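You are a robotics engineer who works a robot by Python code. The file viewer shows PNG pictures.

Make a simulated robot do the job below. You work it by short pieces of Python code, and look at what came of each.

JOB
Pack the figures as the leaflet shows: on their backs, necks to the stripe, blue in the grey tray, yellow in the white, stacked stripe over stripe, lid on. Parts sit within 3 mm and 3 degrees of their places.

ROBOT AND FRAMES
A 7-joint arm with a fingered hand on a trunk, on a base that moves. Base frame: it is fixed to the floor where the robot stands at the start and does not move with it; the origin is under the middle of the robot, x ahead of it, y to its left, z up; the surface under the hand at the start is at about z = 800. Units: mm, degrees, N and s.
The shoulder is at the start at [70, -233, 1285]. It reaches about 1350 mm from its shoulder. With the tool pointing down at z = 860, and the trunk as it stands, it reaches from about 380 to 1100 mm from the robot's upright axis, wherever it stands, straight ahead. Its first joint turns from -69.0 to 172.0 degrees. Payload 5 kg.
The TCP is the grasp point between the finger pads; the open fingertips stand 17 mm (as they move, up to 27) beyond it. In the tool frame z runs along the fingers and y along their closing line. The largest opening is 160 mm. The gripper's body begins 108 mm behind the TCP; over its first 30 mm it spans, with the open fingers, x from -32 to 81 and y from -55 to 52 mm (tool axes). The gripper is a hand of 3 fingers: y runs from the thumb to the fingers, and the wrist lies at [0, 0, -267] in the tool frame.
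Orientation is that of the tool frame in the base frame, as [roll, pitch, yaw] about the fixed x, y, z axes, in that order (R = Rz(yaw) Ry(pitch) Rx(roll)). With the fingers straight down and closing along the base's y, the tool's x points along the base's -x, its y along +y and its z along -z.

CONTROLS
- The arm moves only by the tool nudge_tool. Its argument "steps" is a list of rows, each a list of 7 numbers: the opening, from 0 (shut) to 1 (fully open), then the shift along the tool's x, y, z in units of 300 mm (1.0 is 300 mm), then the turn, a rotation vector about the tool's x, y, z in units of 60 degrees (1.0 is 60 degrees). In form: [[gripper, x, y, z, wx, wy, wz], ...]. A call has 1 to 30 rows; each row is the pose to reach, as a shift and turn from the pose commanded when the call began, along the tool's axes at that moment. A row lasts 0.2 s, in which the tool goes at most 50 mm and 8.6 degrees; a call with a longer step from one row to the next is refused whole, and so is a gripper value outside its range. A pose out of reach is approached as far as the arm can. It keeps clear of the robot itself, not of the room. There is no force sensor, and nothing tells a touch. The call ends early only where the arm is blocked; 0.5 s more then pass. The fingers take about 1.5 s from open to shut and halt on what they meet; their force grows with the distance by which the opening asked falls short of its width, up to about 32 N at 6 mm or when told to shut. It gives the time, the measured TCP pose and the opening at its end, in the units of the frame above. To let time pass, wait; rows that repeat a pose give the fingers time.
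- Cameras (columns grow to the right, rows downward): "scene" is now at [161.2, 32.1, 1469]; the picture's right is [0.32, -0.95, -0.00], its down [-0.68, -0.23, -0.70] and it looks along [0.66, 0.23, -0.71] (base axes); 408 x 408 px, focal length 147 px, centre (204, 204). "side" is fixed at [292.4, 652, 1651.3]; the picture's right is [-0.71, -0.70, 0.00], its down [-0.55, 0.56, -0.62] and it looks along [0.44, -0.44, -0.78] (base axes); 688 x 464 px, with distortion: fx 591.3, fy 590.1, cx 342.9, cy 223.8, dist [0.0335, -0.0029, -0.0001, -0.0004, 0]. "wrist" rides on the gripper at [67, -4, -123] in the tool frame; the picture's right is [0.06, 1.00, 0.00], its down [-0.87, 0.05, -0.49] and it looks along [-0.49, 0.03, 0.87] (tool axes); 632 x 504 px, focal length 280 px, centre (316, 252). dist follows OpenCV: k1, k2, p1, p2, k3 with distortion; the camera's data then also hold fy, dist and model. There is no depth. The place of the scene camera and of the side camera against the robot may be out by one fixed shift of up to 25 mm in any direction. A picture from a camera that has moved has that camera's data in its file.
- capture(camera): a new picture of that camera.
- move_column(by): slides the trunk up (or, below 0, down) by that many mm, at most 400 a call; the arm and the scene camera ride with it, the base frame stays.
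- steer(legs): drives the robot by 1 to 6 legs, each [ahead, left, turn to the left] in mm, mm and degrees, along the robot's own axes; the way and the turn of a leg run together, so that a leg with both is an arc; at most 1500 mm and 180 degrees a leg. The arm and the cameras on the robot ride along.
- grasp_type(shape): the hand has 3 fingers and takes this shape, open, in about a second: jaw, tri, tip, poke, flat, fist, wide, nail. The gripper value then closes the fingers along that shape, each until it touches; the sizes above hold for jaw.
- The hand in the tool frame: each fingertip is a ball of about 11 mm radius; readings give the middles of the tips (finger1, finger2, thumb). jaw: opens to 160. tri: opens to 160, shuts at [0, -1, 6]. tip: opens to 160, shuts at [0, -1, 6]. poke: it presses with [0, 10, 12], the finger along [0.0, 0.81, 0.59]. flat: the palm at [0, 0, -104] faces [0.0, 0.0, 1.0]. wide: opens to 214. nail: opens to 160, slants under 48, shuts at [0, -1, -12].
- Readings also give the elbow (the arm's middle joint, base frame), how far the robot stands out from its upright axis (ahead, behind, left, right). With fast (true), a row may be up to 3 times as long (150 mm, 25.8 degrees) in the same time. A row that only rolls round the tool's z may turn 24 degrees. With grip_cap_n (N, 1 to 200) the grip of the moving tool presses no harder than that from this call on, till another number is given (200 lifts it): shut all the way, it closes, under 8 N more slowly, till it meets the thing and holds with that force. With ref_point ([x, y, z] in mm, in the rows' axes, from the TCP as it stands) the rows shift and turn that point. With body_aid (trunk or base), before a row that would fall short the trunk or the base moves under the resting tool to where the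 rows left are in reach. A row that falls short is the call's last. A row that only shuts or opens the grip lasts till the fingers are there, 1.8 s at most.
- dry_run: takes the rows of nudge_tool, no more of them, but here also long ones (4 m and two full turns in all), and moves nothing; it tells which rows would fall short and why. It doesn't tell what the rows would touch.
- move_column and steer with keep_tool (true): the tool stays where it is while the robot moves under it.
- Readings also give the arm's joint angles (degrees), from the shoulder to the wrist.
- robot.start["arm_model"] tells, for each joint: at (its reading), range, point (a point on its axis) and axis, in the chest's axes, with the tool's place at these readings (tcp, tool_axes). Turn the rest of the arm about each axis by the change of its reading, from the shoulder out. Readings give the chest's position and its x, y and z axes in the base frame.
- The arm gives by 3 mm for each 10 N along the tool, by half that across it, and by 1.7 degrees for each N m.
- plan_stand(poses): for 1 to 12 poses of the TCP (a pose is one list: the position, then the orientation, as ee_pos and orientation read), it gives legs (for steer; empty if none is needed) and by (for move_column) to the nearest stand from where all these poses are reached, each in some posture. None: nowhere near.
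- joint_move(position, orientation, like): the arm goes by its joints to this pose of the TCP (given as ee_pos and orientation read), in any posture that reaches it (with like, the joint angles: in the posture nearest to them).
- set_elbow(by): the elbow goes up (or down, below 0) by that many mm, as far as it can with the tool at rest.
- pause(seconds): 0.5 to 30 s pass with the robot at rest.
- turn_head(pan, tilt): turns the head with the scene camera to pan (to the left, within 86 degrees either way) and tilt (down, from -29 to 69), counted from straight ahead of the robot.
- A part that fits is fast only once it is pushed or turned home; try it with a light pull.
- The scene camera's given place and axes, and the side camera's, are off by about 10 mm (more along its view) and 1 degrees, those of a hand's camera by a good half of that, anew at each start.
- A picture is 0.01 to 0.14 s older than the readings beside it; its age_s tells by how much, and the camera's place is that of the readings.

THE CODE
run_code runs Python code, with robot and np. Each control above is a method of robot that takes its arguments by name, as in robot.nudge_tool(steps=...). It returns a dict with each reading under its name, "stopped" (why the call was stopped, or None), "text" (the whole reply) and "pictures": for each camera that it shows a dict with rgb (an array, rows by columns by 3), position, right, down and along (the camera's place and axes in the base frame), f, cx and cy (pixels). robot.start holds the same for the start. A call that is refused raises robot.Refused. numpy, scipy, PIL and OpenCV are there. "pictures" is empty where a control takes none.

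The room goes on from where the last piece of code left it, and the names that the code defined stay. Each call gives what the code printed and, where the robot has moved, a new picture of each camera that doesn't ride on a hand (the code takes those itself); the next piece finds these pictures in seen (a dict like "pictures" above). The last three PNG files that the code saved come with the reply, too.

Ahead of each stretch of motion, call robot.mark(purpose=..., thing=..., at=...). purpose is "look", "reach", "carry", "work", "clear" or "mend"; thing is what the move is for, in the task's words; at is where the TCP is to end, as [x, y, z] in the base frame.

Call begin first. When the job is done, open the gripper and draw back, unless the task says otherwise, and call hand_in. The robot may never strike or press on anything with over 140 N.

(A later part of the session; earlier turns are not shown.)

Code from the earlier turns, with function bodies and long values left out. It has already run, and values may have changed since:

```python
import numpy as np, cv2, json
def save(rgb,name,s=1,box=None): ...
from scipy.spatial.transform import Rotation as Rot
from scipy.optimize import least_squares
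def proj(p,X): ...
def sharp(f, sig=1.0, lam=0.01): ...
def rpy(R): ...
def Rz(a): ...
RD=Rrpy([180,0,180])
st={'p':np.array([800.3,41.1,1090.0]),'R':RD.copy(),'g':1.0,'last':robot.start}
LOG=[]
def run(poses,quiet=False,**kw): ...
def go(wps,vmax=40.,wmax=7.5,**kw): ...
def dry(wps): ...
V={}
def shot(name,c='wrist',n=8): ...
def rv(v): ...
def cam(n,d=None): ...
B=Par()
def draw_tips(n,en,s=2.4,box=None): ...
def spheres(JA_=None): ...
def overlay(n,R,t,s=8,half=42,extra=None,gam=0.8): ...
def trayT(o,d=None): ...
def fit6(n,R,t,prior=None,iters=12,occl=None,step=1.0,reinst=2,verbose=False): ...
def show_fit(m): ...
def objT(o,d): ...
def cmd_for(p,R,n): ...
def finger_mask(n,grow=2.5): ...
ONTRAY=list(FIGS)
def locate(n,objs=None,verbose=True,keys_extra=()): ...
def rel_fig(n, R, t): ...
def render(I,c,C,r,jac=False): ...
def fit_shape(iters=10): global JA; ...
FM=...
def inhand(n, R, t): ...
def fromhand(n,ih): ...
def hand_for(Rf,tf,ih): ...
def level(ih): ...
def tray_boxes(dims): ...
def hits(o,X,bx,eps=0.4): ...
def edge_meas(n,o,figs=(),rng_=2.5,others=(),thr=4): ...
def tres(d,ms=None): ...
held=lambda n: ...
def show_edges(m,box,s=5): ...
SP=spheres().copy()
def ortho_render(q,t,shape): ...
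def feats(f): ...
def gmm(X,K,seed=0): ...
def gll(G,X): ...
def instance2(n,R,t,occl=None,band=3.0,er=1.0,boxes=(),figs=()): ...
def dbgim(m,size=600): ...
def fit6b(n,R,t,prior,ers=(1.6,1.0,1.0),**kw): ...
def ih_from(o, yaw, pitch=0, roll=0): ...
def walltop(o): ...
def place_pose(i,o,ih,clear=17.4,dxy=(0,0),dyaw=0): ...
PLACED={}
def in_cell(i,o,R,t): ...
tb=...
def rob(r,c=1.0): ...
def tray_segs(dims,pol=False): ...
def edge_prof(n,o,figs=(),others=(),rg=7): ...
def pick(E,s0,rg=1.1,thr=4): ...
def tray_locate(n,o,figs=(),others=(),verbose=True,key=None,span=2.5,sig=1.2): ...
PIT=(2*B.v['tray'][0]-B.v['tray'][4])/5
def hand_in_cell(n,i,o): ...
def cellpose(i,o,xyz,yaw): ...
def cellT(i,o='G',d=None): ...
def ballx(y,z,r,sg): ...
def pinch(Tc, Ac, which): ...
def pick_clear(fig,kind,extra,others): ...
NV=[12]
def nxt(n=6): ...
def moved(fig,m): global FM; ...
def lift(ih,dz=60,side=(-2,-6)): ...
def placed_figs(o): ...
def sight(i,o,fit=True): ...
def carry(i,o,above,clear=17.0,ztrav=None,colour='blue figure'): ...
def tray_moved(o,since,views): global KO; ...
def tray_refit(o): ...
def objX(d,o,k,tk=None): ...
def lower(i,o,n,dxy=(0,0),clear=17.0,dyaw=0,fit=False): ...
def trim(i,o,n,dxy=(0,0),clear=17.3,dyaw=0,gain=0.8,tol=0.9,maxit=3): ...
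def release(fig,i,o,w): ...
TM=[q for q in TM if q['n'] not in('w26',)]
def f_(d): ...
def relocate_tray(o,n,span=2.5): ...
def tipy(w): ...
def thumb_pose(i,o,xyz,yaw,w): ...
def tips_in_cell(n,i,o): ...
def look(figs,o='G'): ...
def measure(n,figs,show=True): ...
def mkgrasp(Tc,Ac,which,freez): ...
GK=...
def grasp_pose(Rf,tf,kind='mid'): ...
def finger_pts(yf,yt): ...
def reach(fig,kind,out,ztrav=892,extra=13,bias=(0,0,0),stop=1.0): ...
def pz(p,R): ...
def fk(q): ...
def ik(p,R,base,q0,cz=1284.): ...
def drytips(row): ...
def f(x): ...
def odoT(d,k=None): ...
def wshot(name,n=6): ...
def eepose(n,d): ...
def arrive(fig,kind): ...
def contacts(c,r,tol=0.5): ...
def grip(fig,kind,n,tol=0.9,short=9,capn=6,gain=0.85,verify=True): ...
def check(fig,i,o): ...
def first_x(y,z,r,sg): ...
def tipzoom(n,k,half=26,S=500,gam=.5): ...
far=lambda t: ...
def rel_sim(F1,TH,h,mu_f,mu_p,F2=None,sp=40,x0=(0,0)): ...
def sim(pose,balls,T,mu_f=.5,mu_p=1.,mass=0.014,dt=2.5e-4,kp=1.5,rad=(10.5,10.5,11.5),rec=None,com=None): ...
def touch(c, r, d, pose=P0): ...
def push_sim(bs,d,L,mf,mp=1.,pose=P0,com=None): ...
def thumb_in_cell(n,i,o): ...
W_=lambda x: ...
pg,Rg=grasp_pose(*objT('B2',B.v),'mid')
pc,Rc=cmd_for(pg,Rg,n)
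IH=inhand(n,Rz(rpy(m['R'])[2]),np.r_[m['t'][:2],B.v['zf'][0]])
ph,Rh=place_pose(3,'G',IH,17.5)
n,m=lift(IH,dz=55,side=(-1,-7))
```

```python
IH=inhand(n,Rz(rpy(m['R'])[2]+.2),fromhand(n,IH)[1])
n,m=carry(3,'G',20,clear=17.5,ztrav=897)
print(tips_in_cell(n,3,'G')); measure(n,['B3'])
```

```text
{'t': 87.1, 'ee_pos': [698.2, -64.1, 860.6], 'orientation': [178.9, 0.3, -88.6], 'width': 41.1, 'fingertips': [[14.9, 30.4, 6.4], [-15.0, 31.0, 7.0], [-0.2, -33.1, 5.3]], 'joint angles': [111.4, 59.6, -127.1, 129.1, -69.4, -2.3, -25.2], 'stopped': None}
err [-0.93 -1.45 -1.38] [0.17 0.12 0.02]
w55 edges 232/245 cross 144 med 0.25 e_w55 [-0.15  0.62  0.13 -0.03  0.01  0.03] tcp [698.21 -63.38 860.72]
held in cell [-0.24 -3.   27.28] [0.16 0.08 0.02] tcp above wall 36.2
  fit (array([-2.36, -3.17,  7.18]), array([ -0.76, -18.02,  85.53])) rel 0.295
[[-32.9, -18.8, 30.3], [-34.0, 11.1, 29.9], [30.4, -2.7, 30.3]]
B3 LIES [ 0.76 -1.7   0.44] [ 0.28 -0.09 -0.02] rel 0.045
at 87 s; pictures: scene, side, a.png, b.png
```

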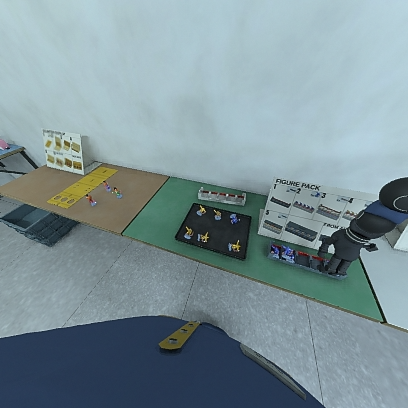

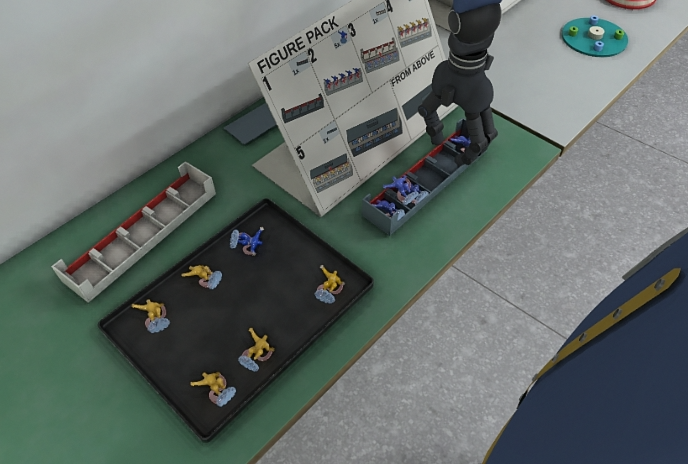

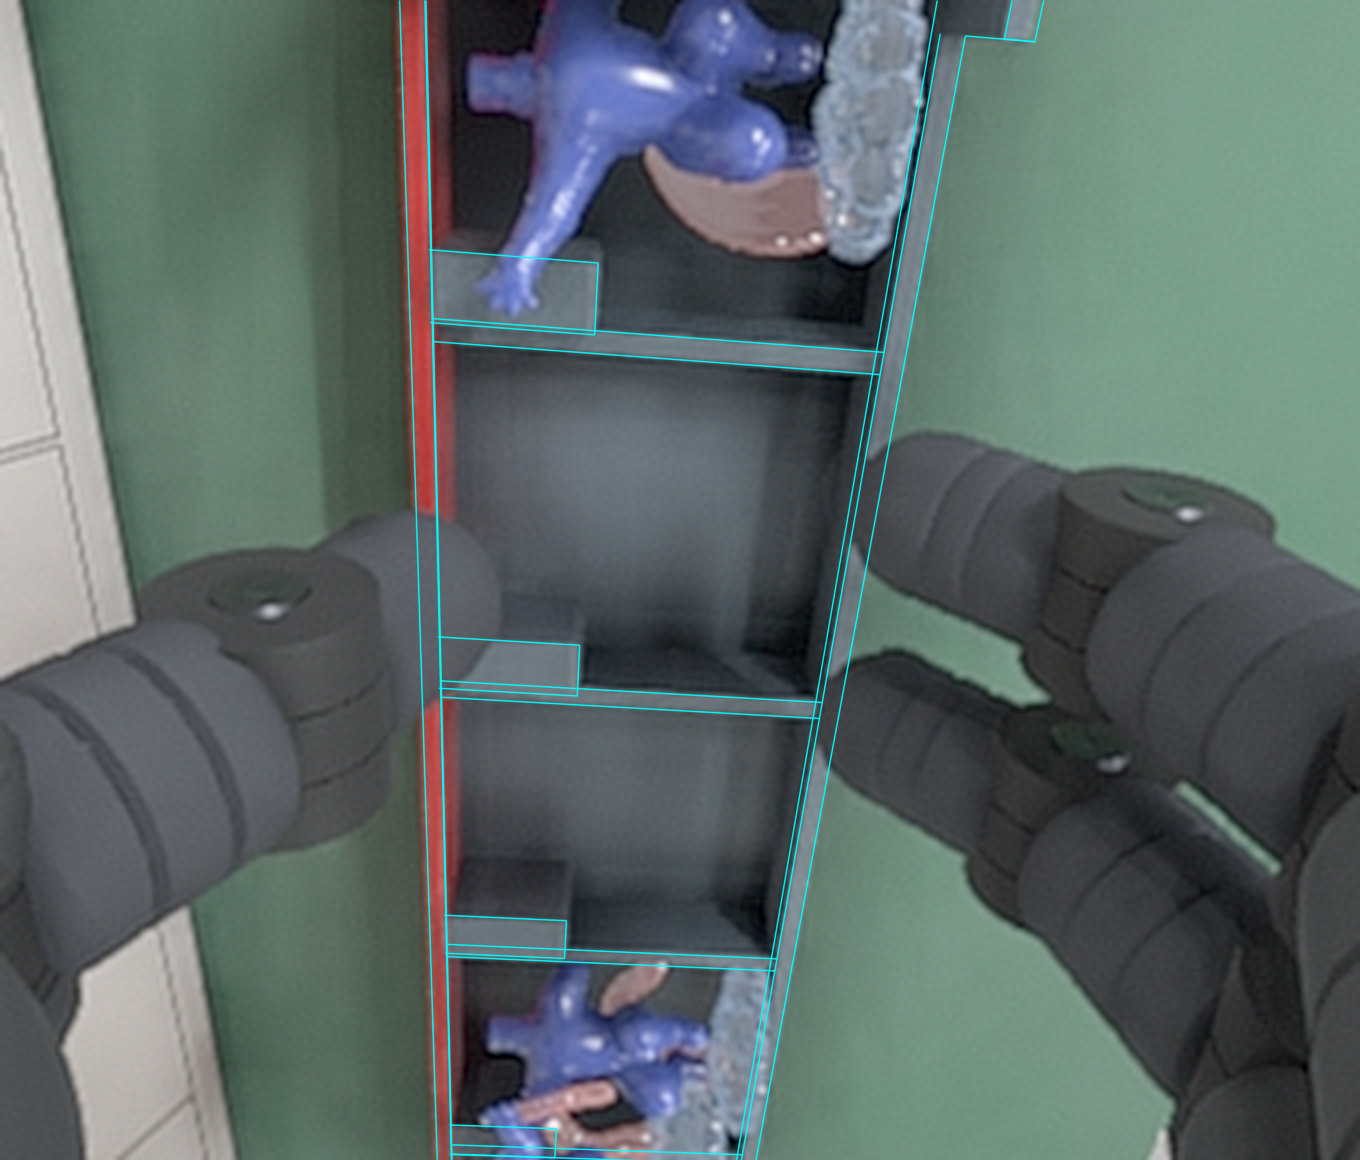

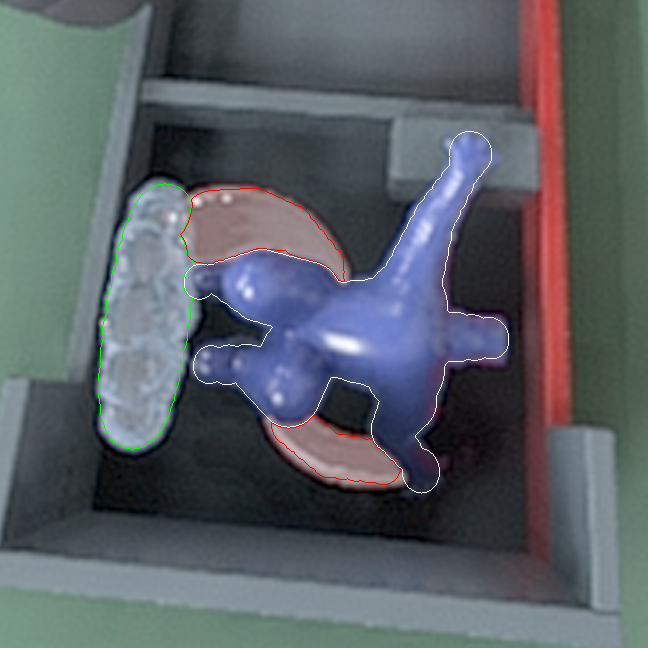

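```python
s=shot('s2','side',16); s['sh']=sharp(s['rgbf'],0.6,0.02)
save(s['sh'],'a.png',10,(350,150,450,240))
save((255*(V[n]['sh']/255.)**.7).astype(np.uint8)[::-1,::-1],'b.png',9,(632-400,504-440,632-250,504-320))
c=shot('c2','scene',16); save(sharp(c['rgbf'],0.6,0.02),'c.png',16,(262,232,322,277))
```

```text
at 87 s; pictures: a.png, b.png, c.png
```

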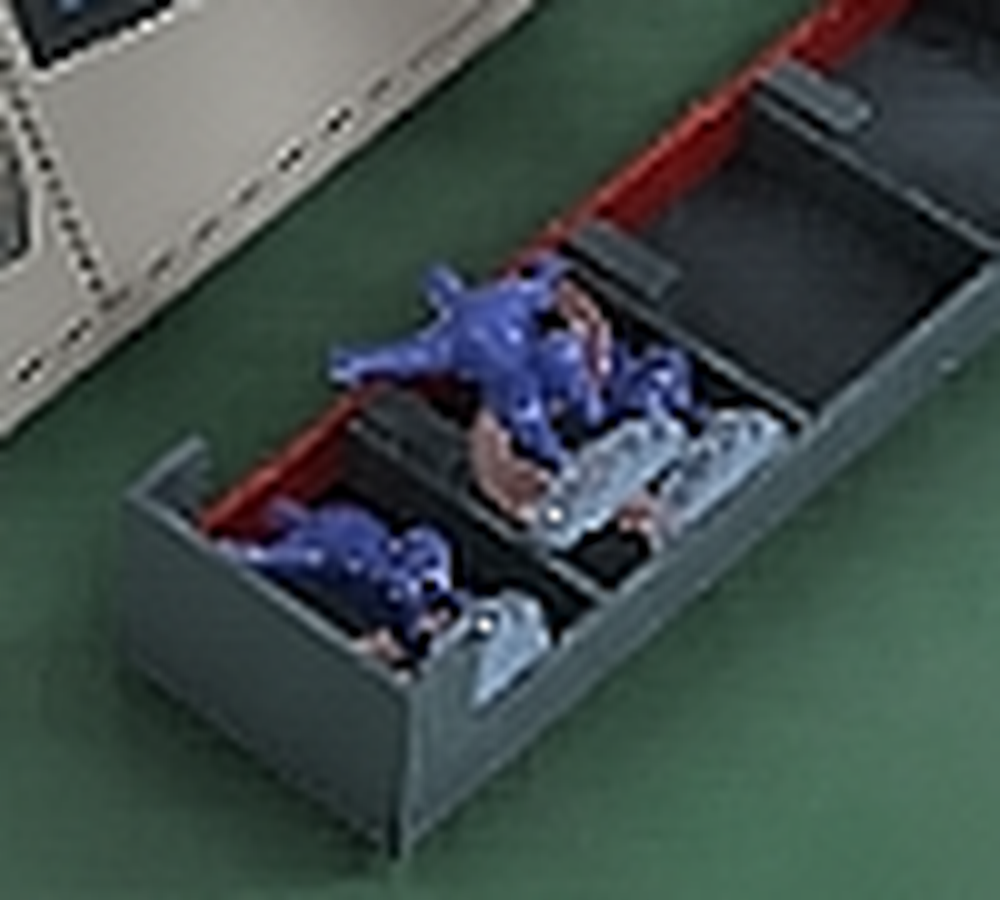

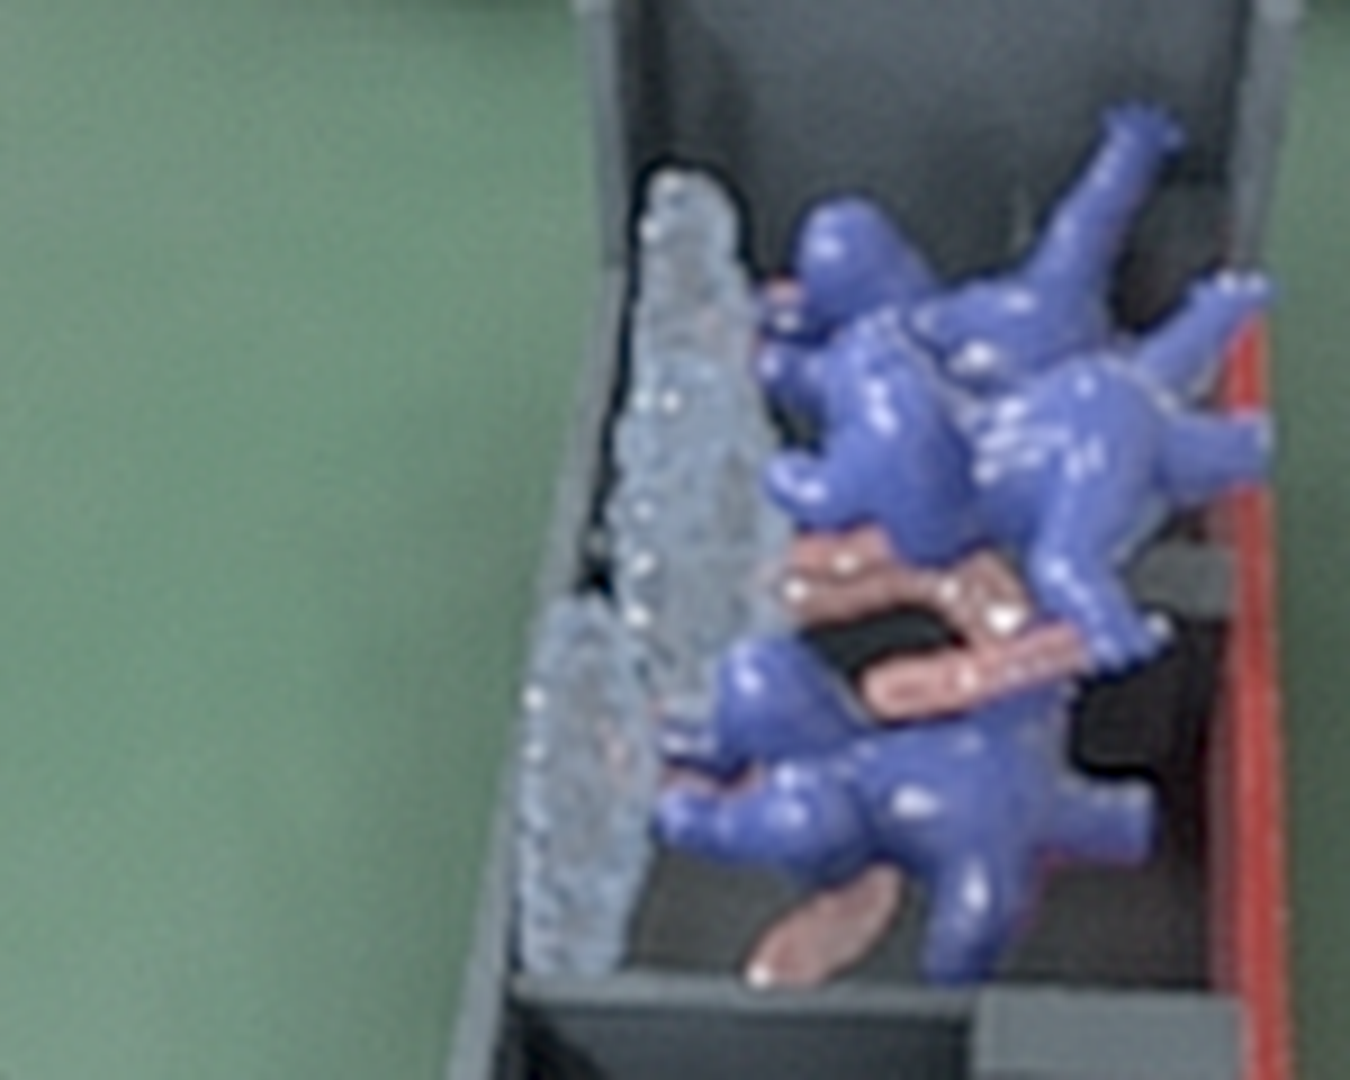

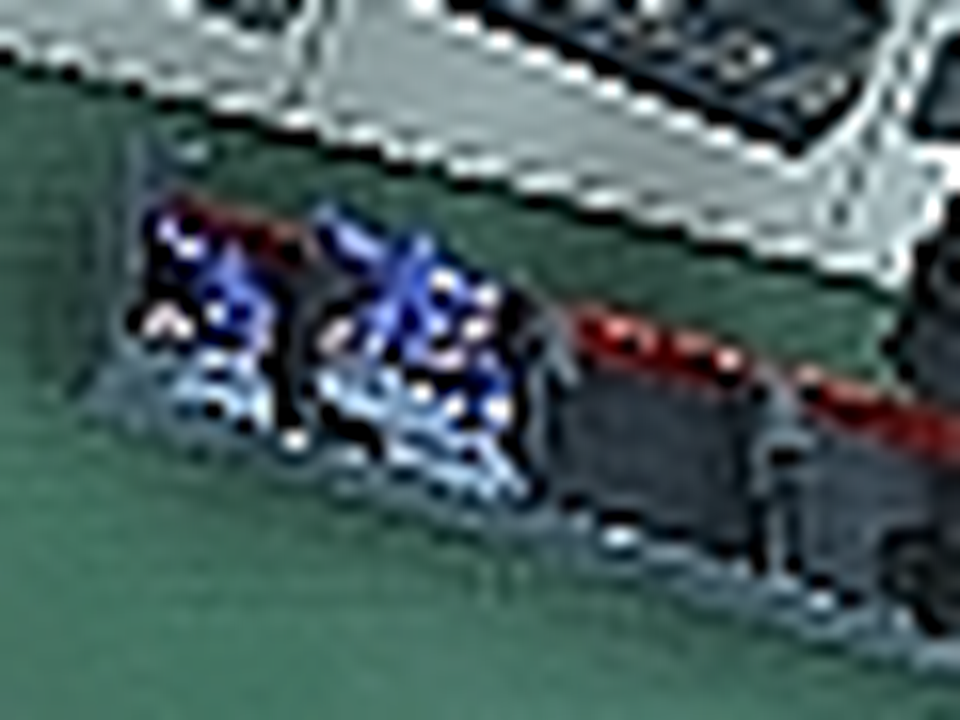

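```python
for p,R,g,r in LOG[3:7]+LOG[14:21]: print(round(g*160,1),r['width'],r['t'])
KP=dict(neck=[25.2,0,1.3],rh=[18.8,22,12.4],lh=[14.6,-16.7,-11.2],lf=[-15.5,-6.3,4.1],bc=[-24.5,0,-1.2])
fw=lambda x,y:np.array([632-(232+x/9),504-(64+y/9)]); fs=lambda x,y:np.array([350+x/10,150+y/10])
OB=[('w55','neck',fw(1268,447),1),('w55','rh',fw(1230,295),1),('w55','lh',fw(1135,640),1),('w55','lf',fw(790,478),1),('s2','neck',fs(437,272),1),('s2','rh',fs(345,365),1),('s2','lh',fs(550,268),1),('s2','bc',fs(607,480),.5)]
def kfit(OB,x0):
    def f(x):
        R=Rot.from_euler('xyz',x[3:],degrees=True).as_matrix(); return np.concatenate([(proj(cam(v),R@KP[k]+x[:3])[0]-uv)*w for v,k,uv,w in OB])
    r=least_squares(f,x0); print(r.x,r.fun.round(1)); return Rot.from_euler('xyz',r.x[3:],degrees=True).as_matrix(),r.x[:3]
R2,t2=kfit(OB,[706,62,850,-20,0,0]); print(in_cell(1,'G',R2,t2))
save(np.hstack([overlay('w55',R2,t2,s=12,half=50),overlay('s2',R2,t2,s=12,half=50)]),'a.png')
```

```text
67.2 66.2 10.2
46.4 50.8 11.3
46.4 50.6 12.6
46.4 50.0 15.3
45.5 44.7 25.6
45.5 46.8 26.9
62.0 61.9 28.6
62.0 61.9 29.0
39.0 44.9 30.5
39.0 44.4 31.8
39.0 44.3 35.2
[706.57  67.12 842.51 -30.65 -14.91  -5.52] [-1.2  0.7 -0.  -0.3  0.9 -0.6  0.9 -0.1 -1.1 -0.1  0.2  0.1 -0.7 -0.3  0.  -0.5]
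(array([ 6.82, 11.22, 18.03]), array([-30.65, -14.91,  -6.  ]))
at 87 s; pictures: a.png
```

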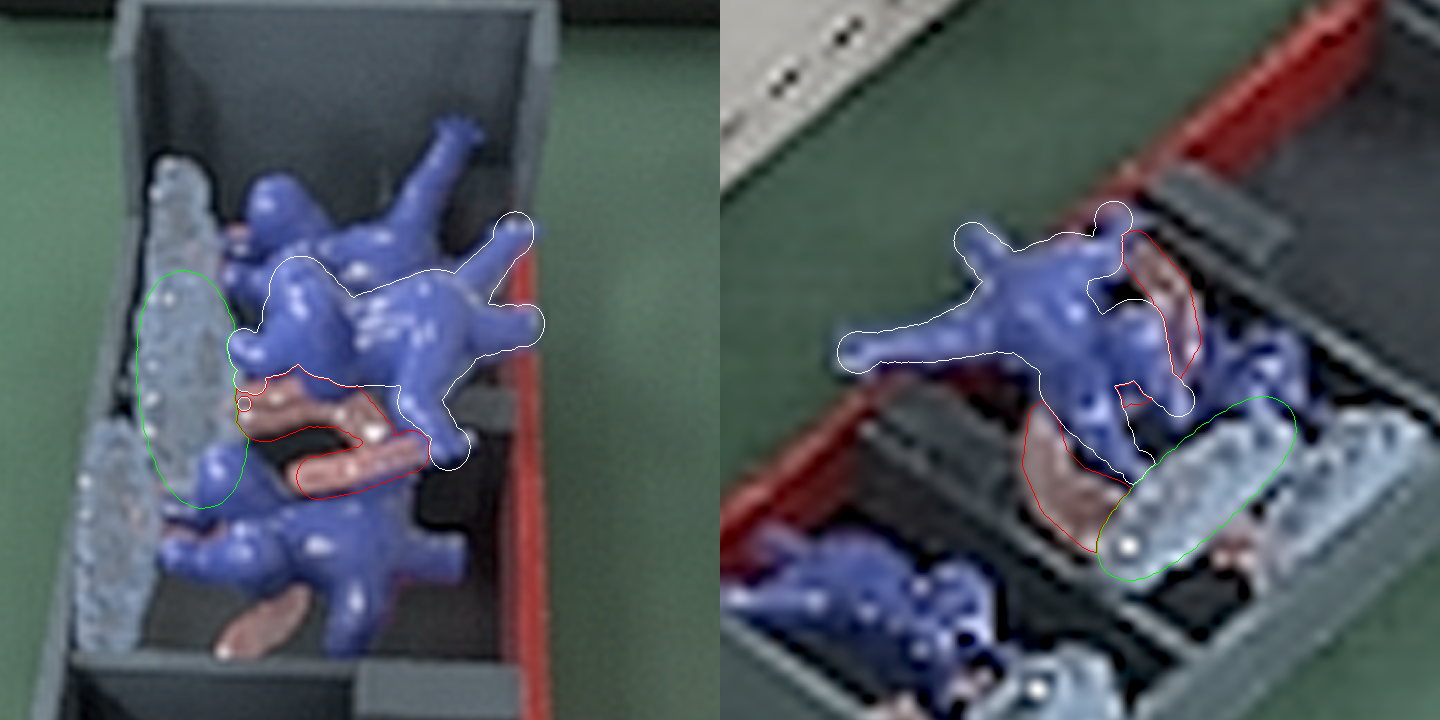

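```python
def pinch_pose(F,T,k,dz):
    """tool pose with finger k (0/1) ball at F, thumb ball at T; other finger dz higher"""
    F=np.array(F,float); T=np.array(T,float); L=np.linalg.norm(F-T); c=np.sqrt(L*L-225-1.6**2); w=c-22.1; yf,yt=tipy(w)
    f=np.array([[15,-15][k],yf,6.2]); t=np.array([0,-yt,4.6]); o=np.array([[-15,15][k],yf,6.2]); best=None
    R0=Rot.align_vectors([(F-T)/L,[0,0,-1]],[(f-t)/L,[0,0,1]],weights=[1e6,1])[0].as_matrix()
    for a in np.arange(-50,50,.1):
        R=rv((F-T)/L*a)@R0; e=abs((R@(o-f))[2]-dz)
        if best is None or e<best[0]: best=(e,R)
    R=best[1]; return T-R@t,R,w
def tray_dist(X,o):
    R,t=trayT(o); L=(X-t)@R; bx=tray_boxes(B.v['tray']); return np.linalg.norm(L[:,None]-np.clip(L[:,None],bx[None,:,0],bx[None,:,1]),axis=-1).min(1)
def hand_clear(p,R,w,o,figs):
    fp=finger_pts(*tipy(w)); X=fp[:,:3]@R.T+p; out={'tray':[(tray_dist(X,o)-fp[:,3])[fp[:,4]==k].min().round(1) for k in range(3)]}
    for nm,(Rf,tf) in figs.items():
        d=(np.linalg.norm(X[:,None]-(SP[:,:3]@Rf.T+tf)[None],axis=-1)-fp[:,3:4]-SP[:,3]).min(1); out[nm]=[d[fp[:,4]==k].min().round(1) for k in range(3)]
    return {k:[float(x) for x in v] for k,v in out.items()}
def placedT(fig):
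    o,i,l,yaw=PLACED[fig]; Rt,tt=trayT(o); return Rt@Rz(yaw),tt+Rt@(np.r_[l[:2],-.3]+[0,(2-i)*PIT,B.v['tray'][3]])
m=fit6b('w55',*placedT('B1'),[5,5,.6,3,3,10],ers=(2.0,1.6,1.0,1.0),boxes=tb('G'),figs=[(R2,t2)]); print('B1',in_cell(1,'G',m['R'],m['t']),m['rel'],PLACED['B1'])
save(overlay('w55',m['R'],m['t'],s=12,half=50),'a.png')
Fg=np.array([-38.5,.8,13]); Tg=np.array([36.8,0,.3])
for dz in(10,14,17):
    pg,Rg,w=pinch_pose(R2@Fg+t2,R2@Tg+t2,1,dz); print(dz,pg,rpy(Rg@RD.T),w)
    for ww in(w+13,w+5,w-5): print('  ',hand_clear(pg,Rg,ww,'G',{'B1':placedT('B1'),'B4':placedT('B4'),'B2':(R2,t2)}))
```

```text
B1 (array([-2.23, -6.61, -0.12]), array([ 2.94,  0.69, -3.98])) 0.024781143052023023 ('G', 1, array([ 0.48, -4.07,  0.15]), np.float64(0.62))
10 [703.92  65.79 855.19] [-2.19 19.48 88.66] 52.76294143299473
   {'tray': [14.2, 6.0, 19.6], 'B1': [9.1, 10.8, 20.3], 'B4': [43.3, 15.5, 45.5], 'B2': [8.9, 5.8, 5.8]}
   {'tray': [12.7, 2.9, 17.8], 'B1': [6.8, 8.8, 16.9], 'B4': [42.5, 13.9, 43.1], 'B2': [5.7, 1.8, 1.9]}
   {'tray': [12.6, 2.7, 16.3], 'B1': [3.1, 4.4, 12.9], 'B4': [41.8, 12.6, 40.4], 'B2': [2.3, -3.0, -3.0]}
14 [704.06  66.95 855.89] [-0.69 27.81 88.24] 52.76294143299473
   {'tray': [18.3, 6.6, 19.4], 'B1': [12.4, 11.0, 20.2], 'B4': [43.7, 15.5, 45.5], 'B2': [10.0, 5.8, 5.8]}
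   {'tray': [17.0, 3.3, 17.7], 'B1': [10.3, 8.9, 16.9], 'B4': [42.9, 13.9, 43.1], 'B2': [7.0, 1.8, 1.9]}
   {'tray': [16.7, 2.7, 16.3], 'B1': [5.9, 4.5, 12.9], 'B4': [42.2, 12.5, 40.4], 'B2': [3.9, -3.0, -3.0]}
17 [704.2   67.94 856.32] [ 0.56 34.47 88.07] 52.76294143299473
   {'tray': [21.7, 7.1, 19.3], 'B1': [15.1, 11.1, 20.2], 'B4': [43.8, 15.5, 45.5], 'B2': [11.0, 5.8, 5.8]}
   {'tray': [20.4, 3.8, 17.7], 'B1': [12.6, 8.9, 16.9], 'B4': [42.9, 13.9, 43.1], 'B2': [8.1, 1.8, 1.9]}
   {'tray': [20.0, 3.0, 16.4], 'B1': [8.6, 4.6, 12.9], 'B4': [42.2, 12.5, 40.4], 'B2': [5.1, -3.0, -3.0]}
at 87 s; pictures: a.png
```

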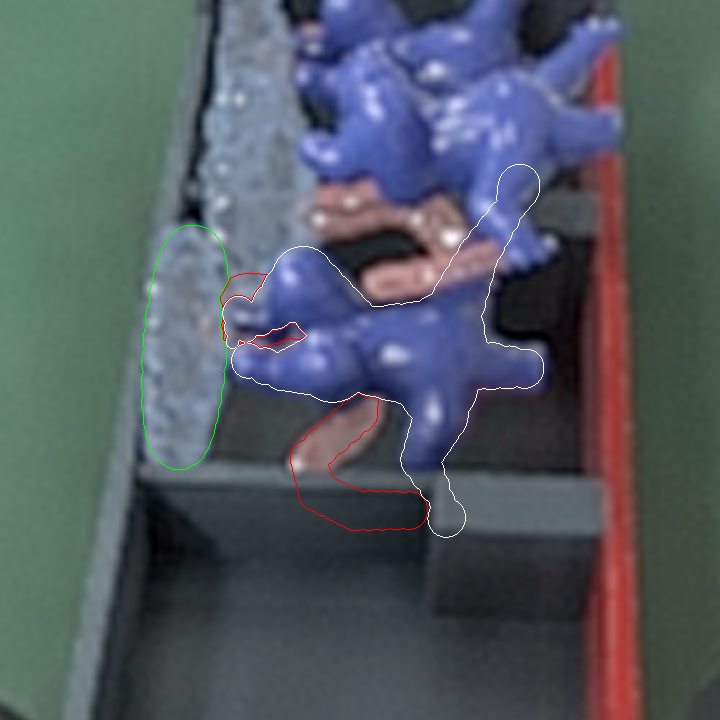

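```python
l,a=in_cell(1,'G',m['R'],m['t']); PLACED['B1']=('G',1,l,a[2]); B1T=(m['R'],m['t'])
S1=SP[:,:3]@B1T[0].T+B1T[1]; S2=SP[:,:3]@R2.T+t2
def sweep(d,S2=None):
    S2=SP[:,:3]@R2.T+t2; d=np.array(d,float)/np.linalg.norm(d)
    return [round(float(min((np.linalg.norm((S2+d*s)[:,None]-S1[None],axis=-1)-SP[:,3:4]-SP[:,3]).min(),(tray_dist(S2+d*s,'G')-SP[:,3]).min())),1) for s in(0,1,2,4,6,9,12,16,20,25,30)]
for d in([0,0,1],[0,.3,1],[0,-.3,1],[-.3,0,1],[.3,0,1],[0,.5,.85]): print(d,sweep(d))
D=np.linalg.norm(S2[:,None]-S1[None],axis=-1)-SP[:,3:4]-SP[:,3]
for k in np.argsort(D.ravel())[:8]:
    i,j=np.unravel_index(k,D.shape); print(SP[i,:3].round(0),SP[j,:3].round(0),D[i,j].round(1))
pg,Rg,w=pinch_pose(R2@Fg+t2,R2@Tg+t2,1,12); print(pg,rpy(Rg@RD.T))
dry([(st['p']+[0,10,30],None,None),(pg-Rg[:,2]*30,Rg,None),(pg,Rg,None)])
```

```text
[0, 0, 1] [-4.6, -3.7, -2.7, -2.0, -1.3, 0.7, 1.9, 4.3, 7.2, 11.1, 15.4]
[0, 0.3, 1] [-4.6, -3.6, -2.6, -1.5, -0.7, 1.0, 3.0, 4.9, 7.5, 11.4, 15.8]
[0, -0.3, 1] [-4.6, -3.8, -3.0, -2.5, -1.7, -1.1, -0.5, 1.1, 3.6, 7.0, 11.1]
[-0.3, 0, 1] [-4.6, -3.8, -2.9, -1.1, 0.0, 1.0, 1.6, 3.2, 5.6, 9.1, 13.2]
[0.3, 0, 1] [-4.6, -3.7, -2.8, -3.1, -2.7, -1.0, 0.1, 2.4, 5.6, 9.9, 14.3]
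[0, 0.5, 0.85] [-4.6, -3.6, -2.6, -1.0, -0.2, 1.3, 2.7, 4.1, 6.6, 10.6, 15.1]
[-24.   3. -13.] [-13.  13.  -4.] -4.6
[-24.   3. -13.] [-12.  14.  -4.] -4.5
[-24.   3. -13.] [-15.  13.  -5.] -4.1
[-24.   0. -13.] [-13.  13.  -4.] -3.7
[-24.   0. -13.] [-15.  13.  -5.] -3.7
[-24.   3. -13.] [-11.  14.  -5.] -3.4
[-24.   3. -13.] [-16.  12.  -5.] -3.3
[-24.   6. -12.] [-12.  14.  -4.] -3.3
[703.99  66.35 855.56] [-1.45 23.59 88.43]
every row is in reach
fingertips at the last pose, as now bent (base frame): [[673.0, 50.0, 854.0], [673.0, 77.0, 841.0], [737.0, 63.0, 851.0]]
at 87 s; pictures: scene, side
```

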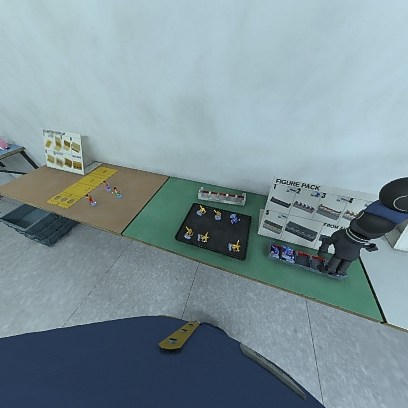

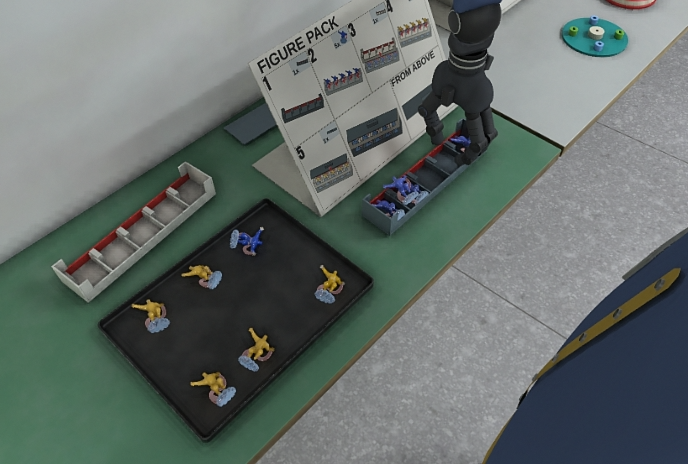

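```python
robot.mark(purpose='mend',thing='blue figure',at=pg.round(1).tolist())
hv=pg-Rg[:,2]*22; p0=st['p'].copy()
go([(p0+[1,14,27],None,62/160,20),(np.r_[hv[0],hv[1]-25,894],Rg,68/160,35),(hv+[0,2,10],Rg,68/160,20),(hv,Rg,68/160,10)])
n=nxt(8); TM.append(tray_locate(n,'G',[(R2,t2),B1T,placedT('B4'),placedT('B3')]))
save(overlay(n,R2,t2,s=20,half=50),'a.png')
```

```text
{'t': 89.6, 'ee_pos': [705.0, 75.7, 874.9], 'orientation': [-178.7, -23.5, -91.4], 'width': 67.2, 'fingertips': [[15.6, 43.4, 5.6], [-14.3, 43.9, 6.5], [0.0, -45.8, 4.2]], 'joint angles': [112.2, 21.2, -129.8, 128.3, -76.5, 1.7, 11.1], 'stopped': None}
err [ 1.33  0.53 -0.82] [0.1  0.14 0.11]
w56 edges 208/211 cross 127 med 0.15 e_w56 [-0.62  0.64 -0.08  0.01  0.01 -0.03] tcp [704.37  75.95 874.97]

Python died in this piece (out of memory, or a crash in a library). The names are as they were before it; the robot is as its last call left it.
at 90 s; pictures: scene, side
```

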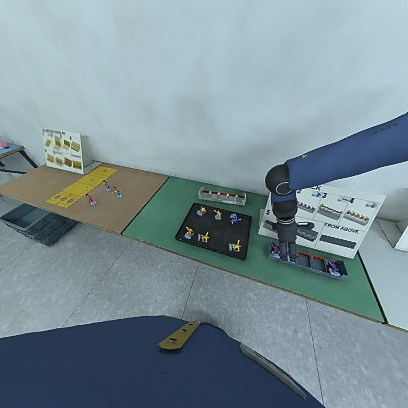

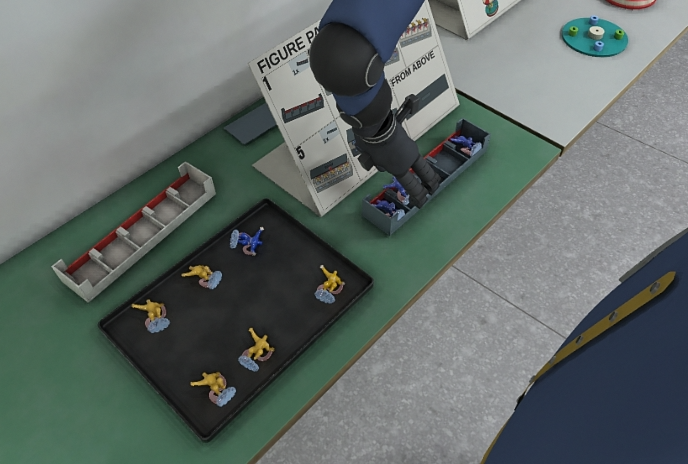

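```python
import gc,resource
hv=pg-Rg[:,2]*22
st['p'],st['R'],st['g']=hv.copy(),Rg.copy(),68/160
st['last']=dict(t=89.6,ee_pos=[705.0,75.7,874.9],orientation=[-178.7,-23.5,-91.4],width=67.2,fingertips=[[15.6,43.4,5.6],[-14.3,43.9,6.5],[0.0,-45.8,4.2]],stopped=None); st['last']['joint angles']=[112.2,21.2,-129.8,128.3,-76.5,1.7,11.1]
def slim(keep=6):
    for k,p in V.items():
        if k[0]=='w' and 3<int(k[1:])<NV[0]-keep:
            for q in('rgbf','eg','sh'): p.pop(q,None)
    for q in FM: q.pop('dbg',None)
    gc.collect()
slim()
for k in ['gx','ins','D','obs']: globals().pop(k,None)
_overlay0=overlay
def overlay(n,R,t,s=8,half=42,extra=None,gam=0.8):
    c=cam(n); S_=spheres(); C=S_[:,:3]@R.T+t; ctr=proj(c,t)[0]; sc=c['f']/((t-c['position'])@c['along']); h=half*sc; N=int(2*half*s*.6)
    u=np.linspace(-h,h,N); sg=-1 if n[0]=='w' else 1
    U,Vv=np.meshgrid(ctr[0]+sg*u,ctr[1]+sg*u); p=V[n]
    if 'sh' not in p: p['sh']=sharp(p['rgbf'],0.9,0.005) if n[0]=='w' else sharp(p['rgbf'],0.6,0.03)
    im=cv2.remap(p['sh'],(U-.5).astype(np.float32),(Vv-.5).astype(np.float32),cv2.INTER_CUBIC); im=(255*(im/255.)**gam).astype(np.uint8)
    px=np.c_[U.ravel(),Vv.ravel()]; Wt=np.vstack([render(dict(px=q,T=np.zeros((len(q),4)),sig=.05,w=np.ones(len(q))),c,C,S_[:,3])[1] for q in np.array_split(px,max(1,len(px)//40000))])
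    for k,col in enumerate([(255,255,255),(255,0,0),(0,255,0)]):
        cs,_=cv2.findContours((Wt[:,k].reshape(N,N)>.5).astype(np.uint8),cv2.RETR_LIST,cv2.CHAIN_APPROX_NONE); cv2.drawContours(im,cs,-1,col,1)
    p['ov']=(ctr,sg,h,N); return im
def ovpx(n,x,y): ctr,sg,h,N=V[n]['ov']; return ctr+sg*(np.array([x,y])/(N-1)*2-1)*h
print(robot.dry_run(steps=[[st['g'],0,0,0,0,0,0]])['text'],(np.array(st['last']['fingertips'])@st['R'].T+st['p']).round(1))
n=nxt(8); TM.append(tray_locate(n,'G',[(R2,t2),B1T,placedT('B4'),placedT('B3')]))
save(overlay(n,R2,t2,s=18,half=50),'a.png'); print(resource.getrusage(0).ru_maxrss)
```

```text
every row is in reach
fingertips at the last pose, as now bent (base frame): [[659.0, 59.0, 874.0], [660.0, 86.0, 861.0], [750.0, 72.0, 871.0]] [[660.   59.4 875.8]
 [660.2  86.4 863. ]
 [749.5  72.7 872.9]]
w56 edges 208/211 cross 127 med 0.15 e_w56 [-0.62  0.64 -0.08  0.01  0.01 -0.03] tcp [704.37  75.94 874.97]
1032840
at 90 s; pictures: scene, side, a.png
```

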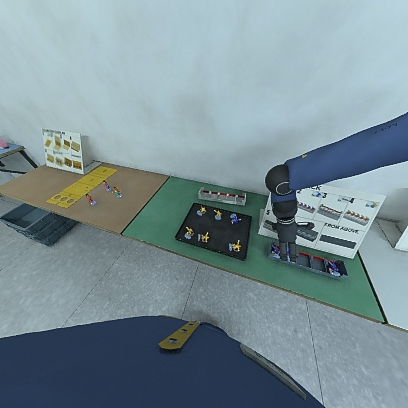

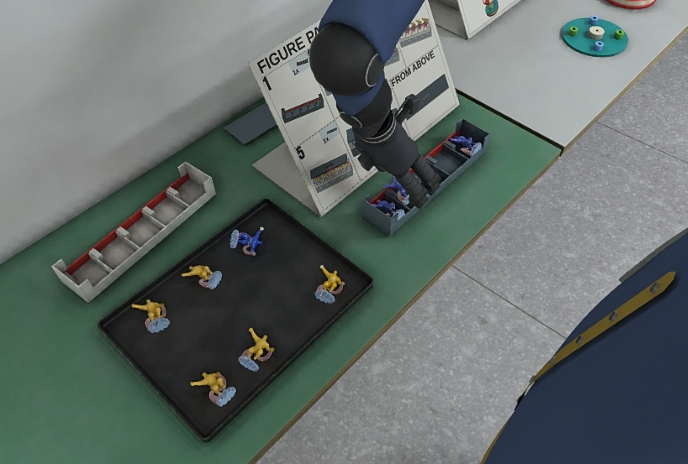

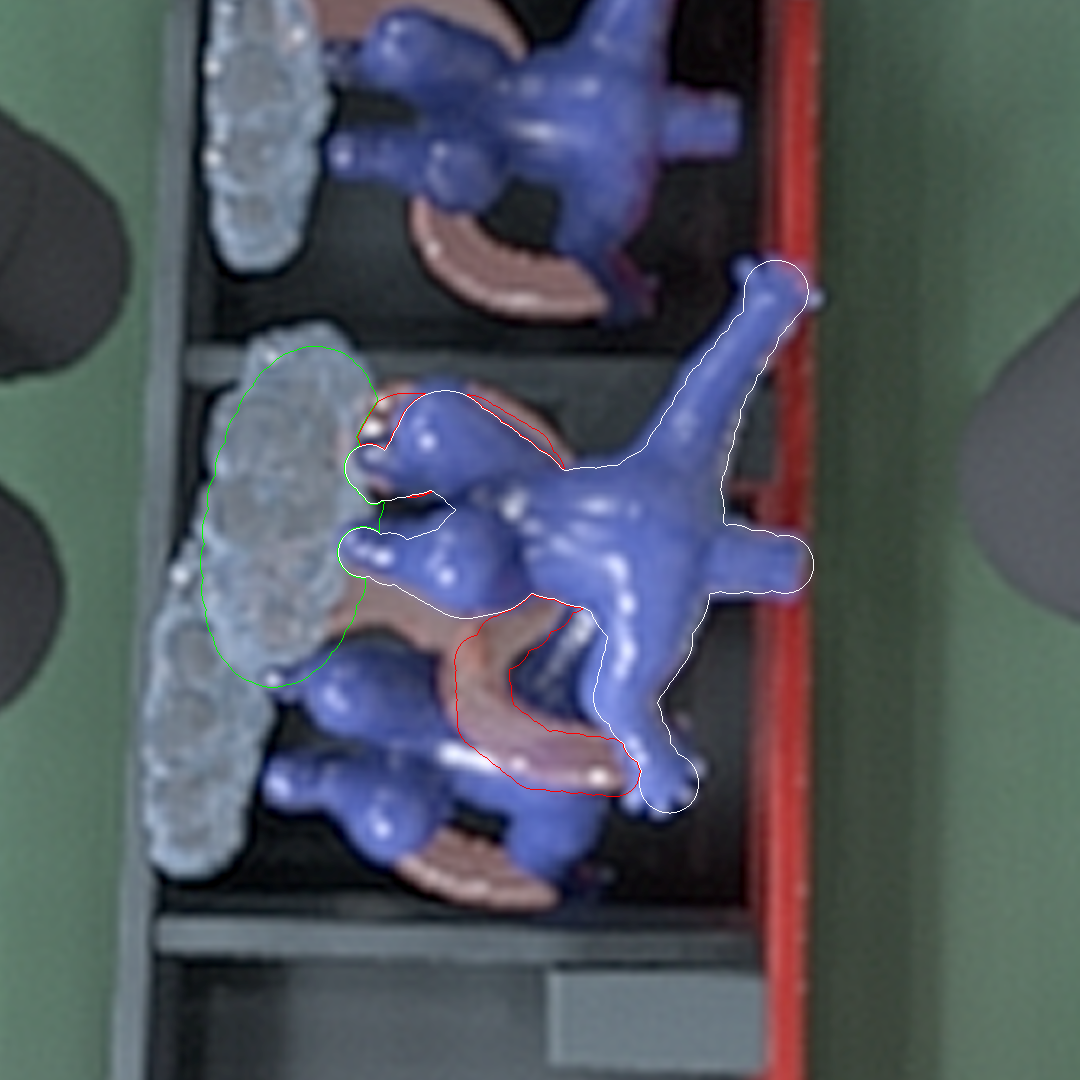

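```python
OB2=[(v,k,uv,w*(.5 if v[0]=='s' else 1)) for v,k,uv,w in OB]+[(n,'neck',ovpx(n,808,570),1),(n,'rh',ovpx(n,777,290),1),(n,'lh',ovpx(n,665,783),1),(n,'lf',ovpx(n,365,552),.7),(n,'bc',ovpx(n,290,502),1)]
R2,t2=kfit(OB2,np.r_[t2,rpy(R2)]); print(in_cell(1,'G',R2,t2))
m1=fit6b(n,*B1T,[5,5,.6,3,3,10],ers=(2.0,1.6,1.0,1.0),boxes=tb('G'),figs=[(R2,t2)]); print('B1',in_cell(1,'G',m1['R'],m1['t']),m1['rel'])
m4=fit6b(n,*placedT('B4'),[5,5,.6,3,3,10],ers=(2.0,1.6,1.0,1.0),boxes=tb('G'),figs=[(R2,t2)]); print('B4',in_cell(0,'G',m4['R'],m4['t']),m4['rel'])
m2=fit6b(n,R2,t2,[2,2,.6,2,2,3],ers=(1.6,1.0,1.0),boxes=tb('G'),figs=[B1T,placedT('B4')]); print('B2',in_cell(1,'G',m2['R'],m2['t']),m2['rel'])
save(np.hstack([overlay(n,R2,t2,s=12,half=45),overlay('w55',R2,t2,s=12,half=45)]),'a.png')
pg,Rg,w=pinch_pose(R2@Fg+t2,R2@Tg+t2,1,12); print(pg,rpy(Rg@RD.T),w)
for ww in(w+13,w+5,w-4): print('  ',hand_clear(pg,Rg,ww,'G',{'B1':B1T,'B4':placedT('B4'),'B2':(R2,t2)}))
```

```text
[706.49  67.37 842.61 -29.96 -14.08  -6.08] [-1.2  0.3 -0.2 -0.1  1.3 -0.8  0.9  0.5 -0.5 -0.   0.1  0.  -0.3 -0.1 -0.  -0.2 -0.4  0.4  0.  -0.1 -0.1  0.4  1.4  0.6 -1.1 -1.1]
(array([ 6.75, 11.47, 18.13]), array([-29.96, -14.08,  -6.56]))
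B1 (array([-2.3 , -7.79, -0.07]), array([ 1.43, -0.21, -3.82])) 0.02343684209565274
B4 (array([ 0.93, -1.7 , -0.3 ]), array([ 0.31,  0.72, -1.69])) 0.035192626644195604
B2 (array([ 6.23, 11.69, 17.98]), array([-29.09, -14.15,  -7.32])) 0.05543049312003731
[704.09  66.54 855.74] [-0.48 23.54 88.35] 52.76294143299476
   {'tray': [17.1, 6.9, 19.0], 'B1': [9.6, 10.9, 19.2], 'B4': [43.5, 15.6, 45.3], 'B2': [9.5, 5.8, 5.8]}
   {'tray': [15.7, 3.9, 17.4], 'B1': [7.3, 8.3, 15.7], 'B4': [42.6, 13.9, 43.0], 'B2': [6.5, 1.8, 1.9]}
   {'tray': [15.4, 3.4, 16.0], 'B1': [3.1, 4.5, 11.9], 'B4': [42.0, 12.7, 40.6], 'B2': [3.6, -2.5, -2.5]}
at 90 s; pictures: a.png
```

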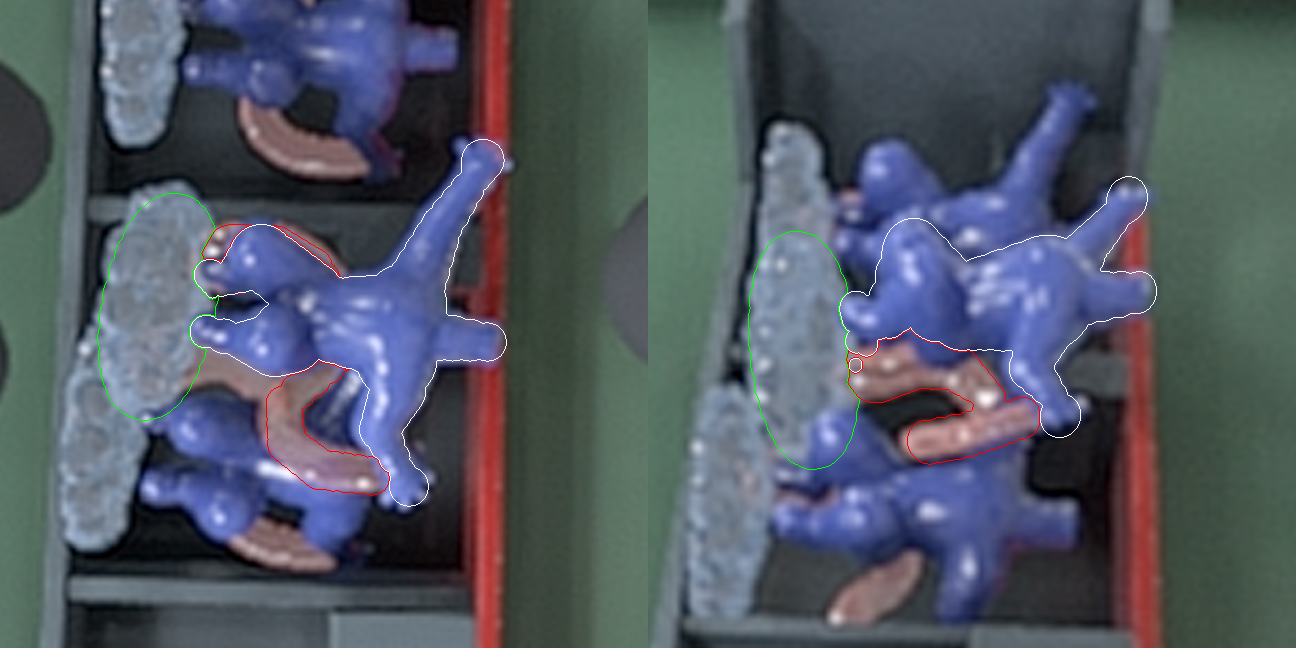

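```python
R2=Rot.from_matrix([R2,m2['R']]).mean().as_matrix(); t2=(t2+m2['t'])/2; B1T=(m1['R'],m1['t']); l,a=in_cell(1,'G',*B1T); PLACED['B1']=('G',1,l,a[2])
Fg=np.array([-38.5,.8,12.5]); Tg=np.array([36.8,0,.3])
pg,Rg,w=pinch_pose(R2@Fg+t2,R2@Tg+t2,1,12); pc,Rc=cmd_for(pg,Rg,n)
go([(pc-Rg[:,2]*7,Rc,(w+12)/160,10),(pc,Rc,(w+11)/160,6)])
def balls_in(n,R,t):
    te,Re=eepose(n,B.v); yf,yt=tipy(V[n]['width']); return ((np.array([[15,yf,6.2],[-15,yf,6.2],[0,-yt,4.6]])@Re.T+te-t)@R).round(1).tolist()
n=nxt(8); TM.append(tray_locate(n,'G',[(R2,t2),B1T,placedT('B4'),placedT('B3')]))
m2=fit6b(n,R2,t2,[2,2,.4,2,2,3],ers=(1.6,1.0,1.0),boxes=tb('G'),figs=[B1T,placedT('B4')]); print('B2',in_cell(1,'G',m2['R'],m2['t']),m2['rel'])
print('err',eepose(n,B.v)[0]-pg,balls_in(n,R2,t2)); save(draw_tips(n,n,4,(150,110,510,360)),'a.png')
```

```text
{'t': 91.0, 'ee_pos': [705.9, 65.8, 854.3], 'orientation': [-179.4, -23.6, -91.7], 'width': 63.9, 'fingertips': [[14.5, 43.2, 5.4], [-15.3, 42.9, 6.8], [0.1, -43.9, 5.9]], 'joint angles': [111.6, 21.0, -132.7, 127.3, -74.2, 0.6, 10.3], 'stopped': None}
err [ 2.77  0.08 -1.93] [0.11 0.28 0.12]
w57 edges 190/195 cross 118 med 0.15 e_w57 [-0.48  0.11 -0.04 -0.    0.01 -0.01] tcp [704.44  65.37 854.82]
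B2 (array([ 6.26, 11.82, 17.67]), array([-29.19, -14.39,  -7.38])) 0.05975213455358579
err [ 0.62 -1.13 -0.66] [[-38.3, -30.2, 8.4], [-43.4, -0.9, 12.3], [42.7, 0.7, -1.9]]
at 91 s; pictures: scene, side, a.png
```

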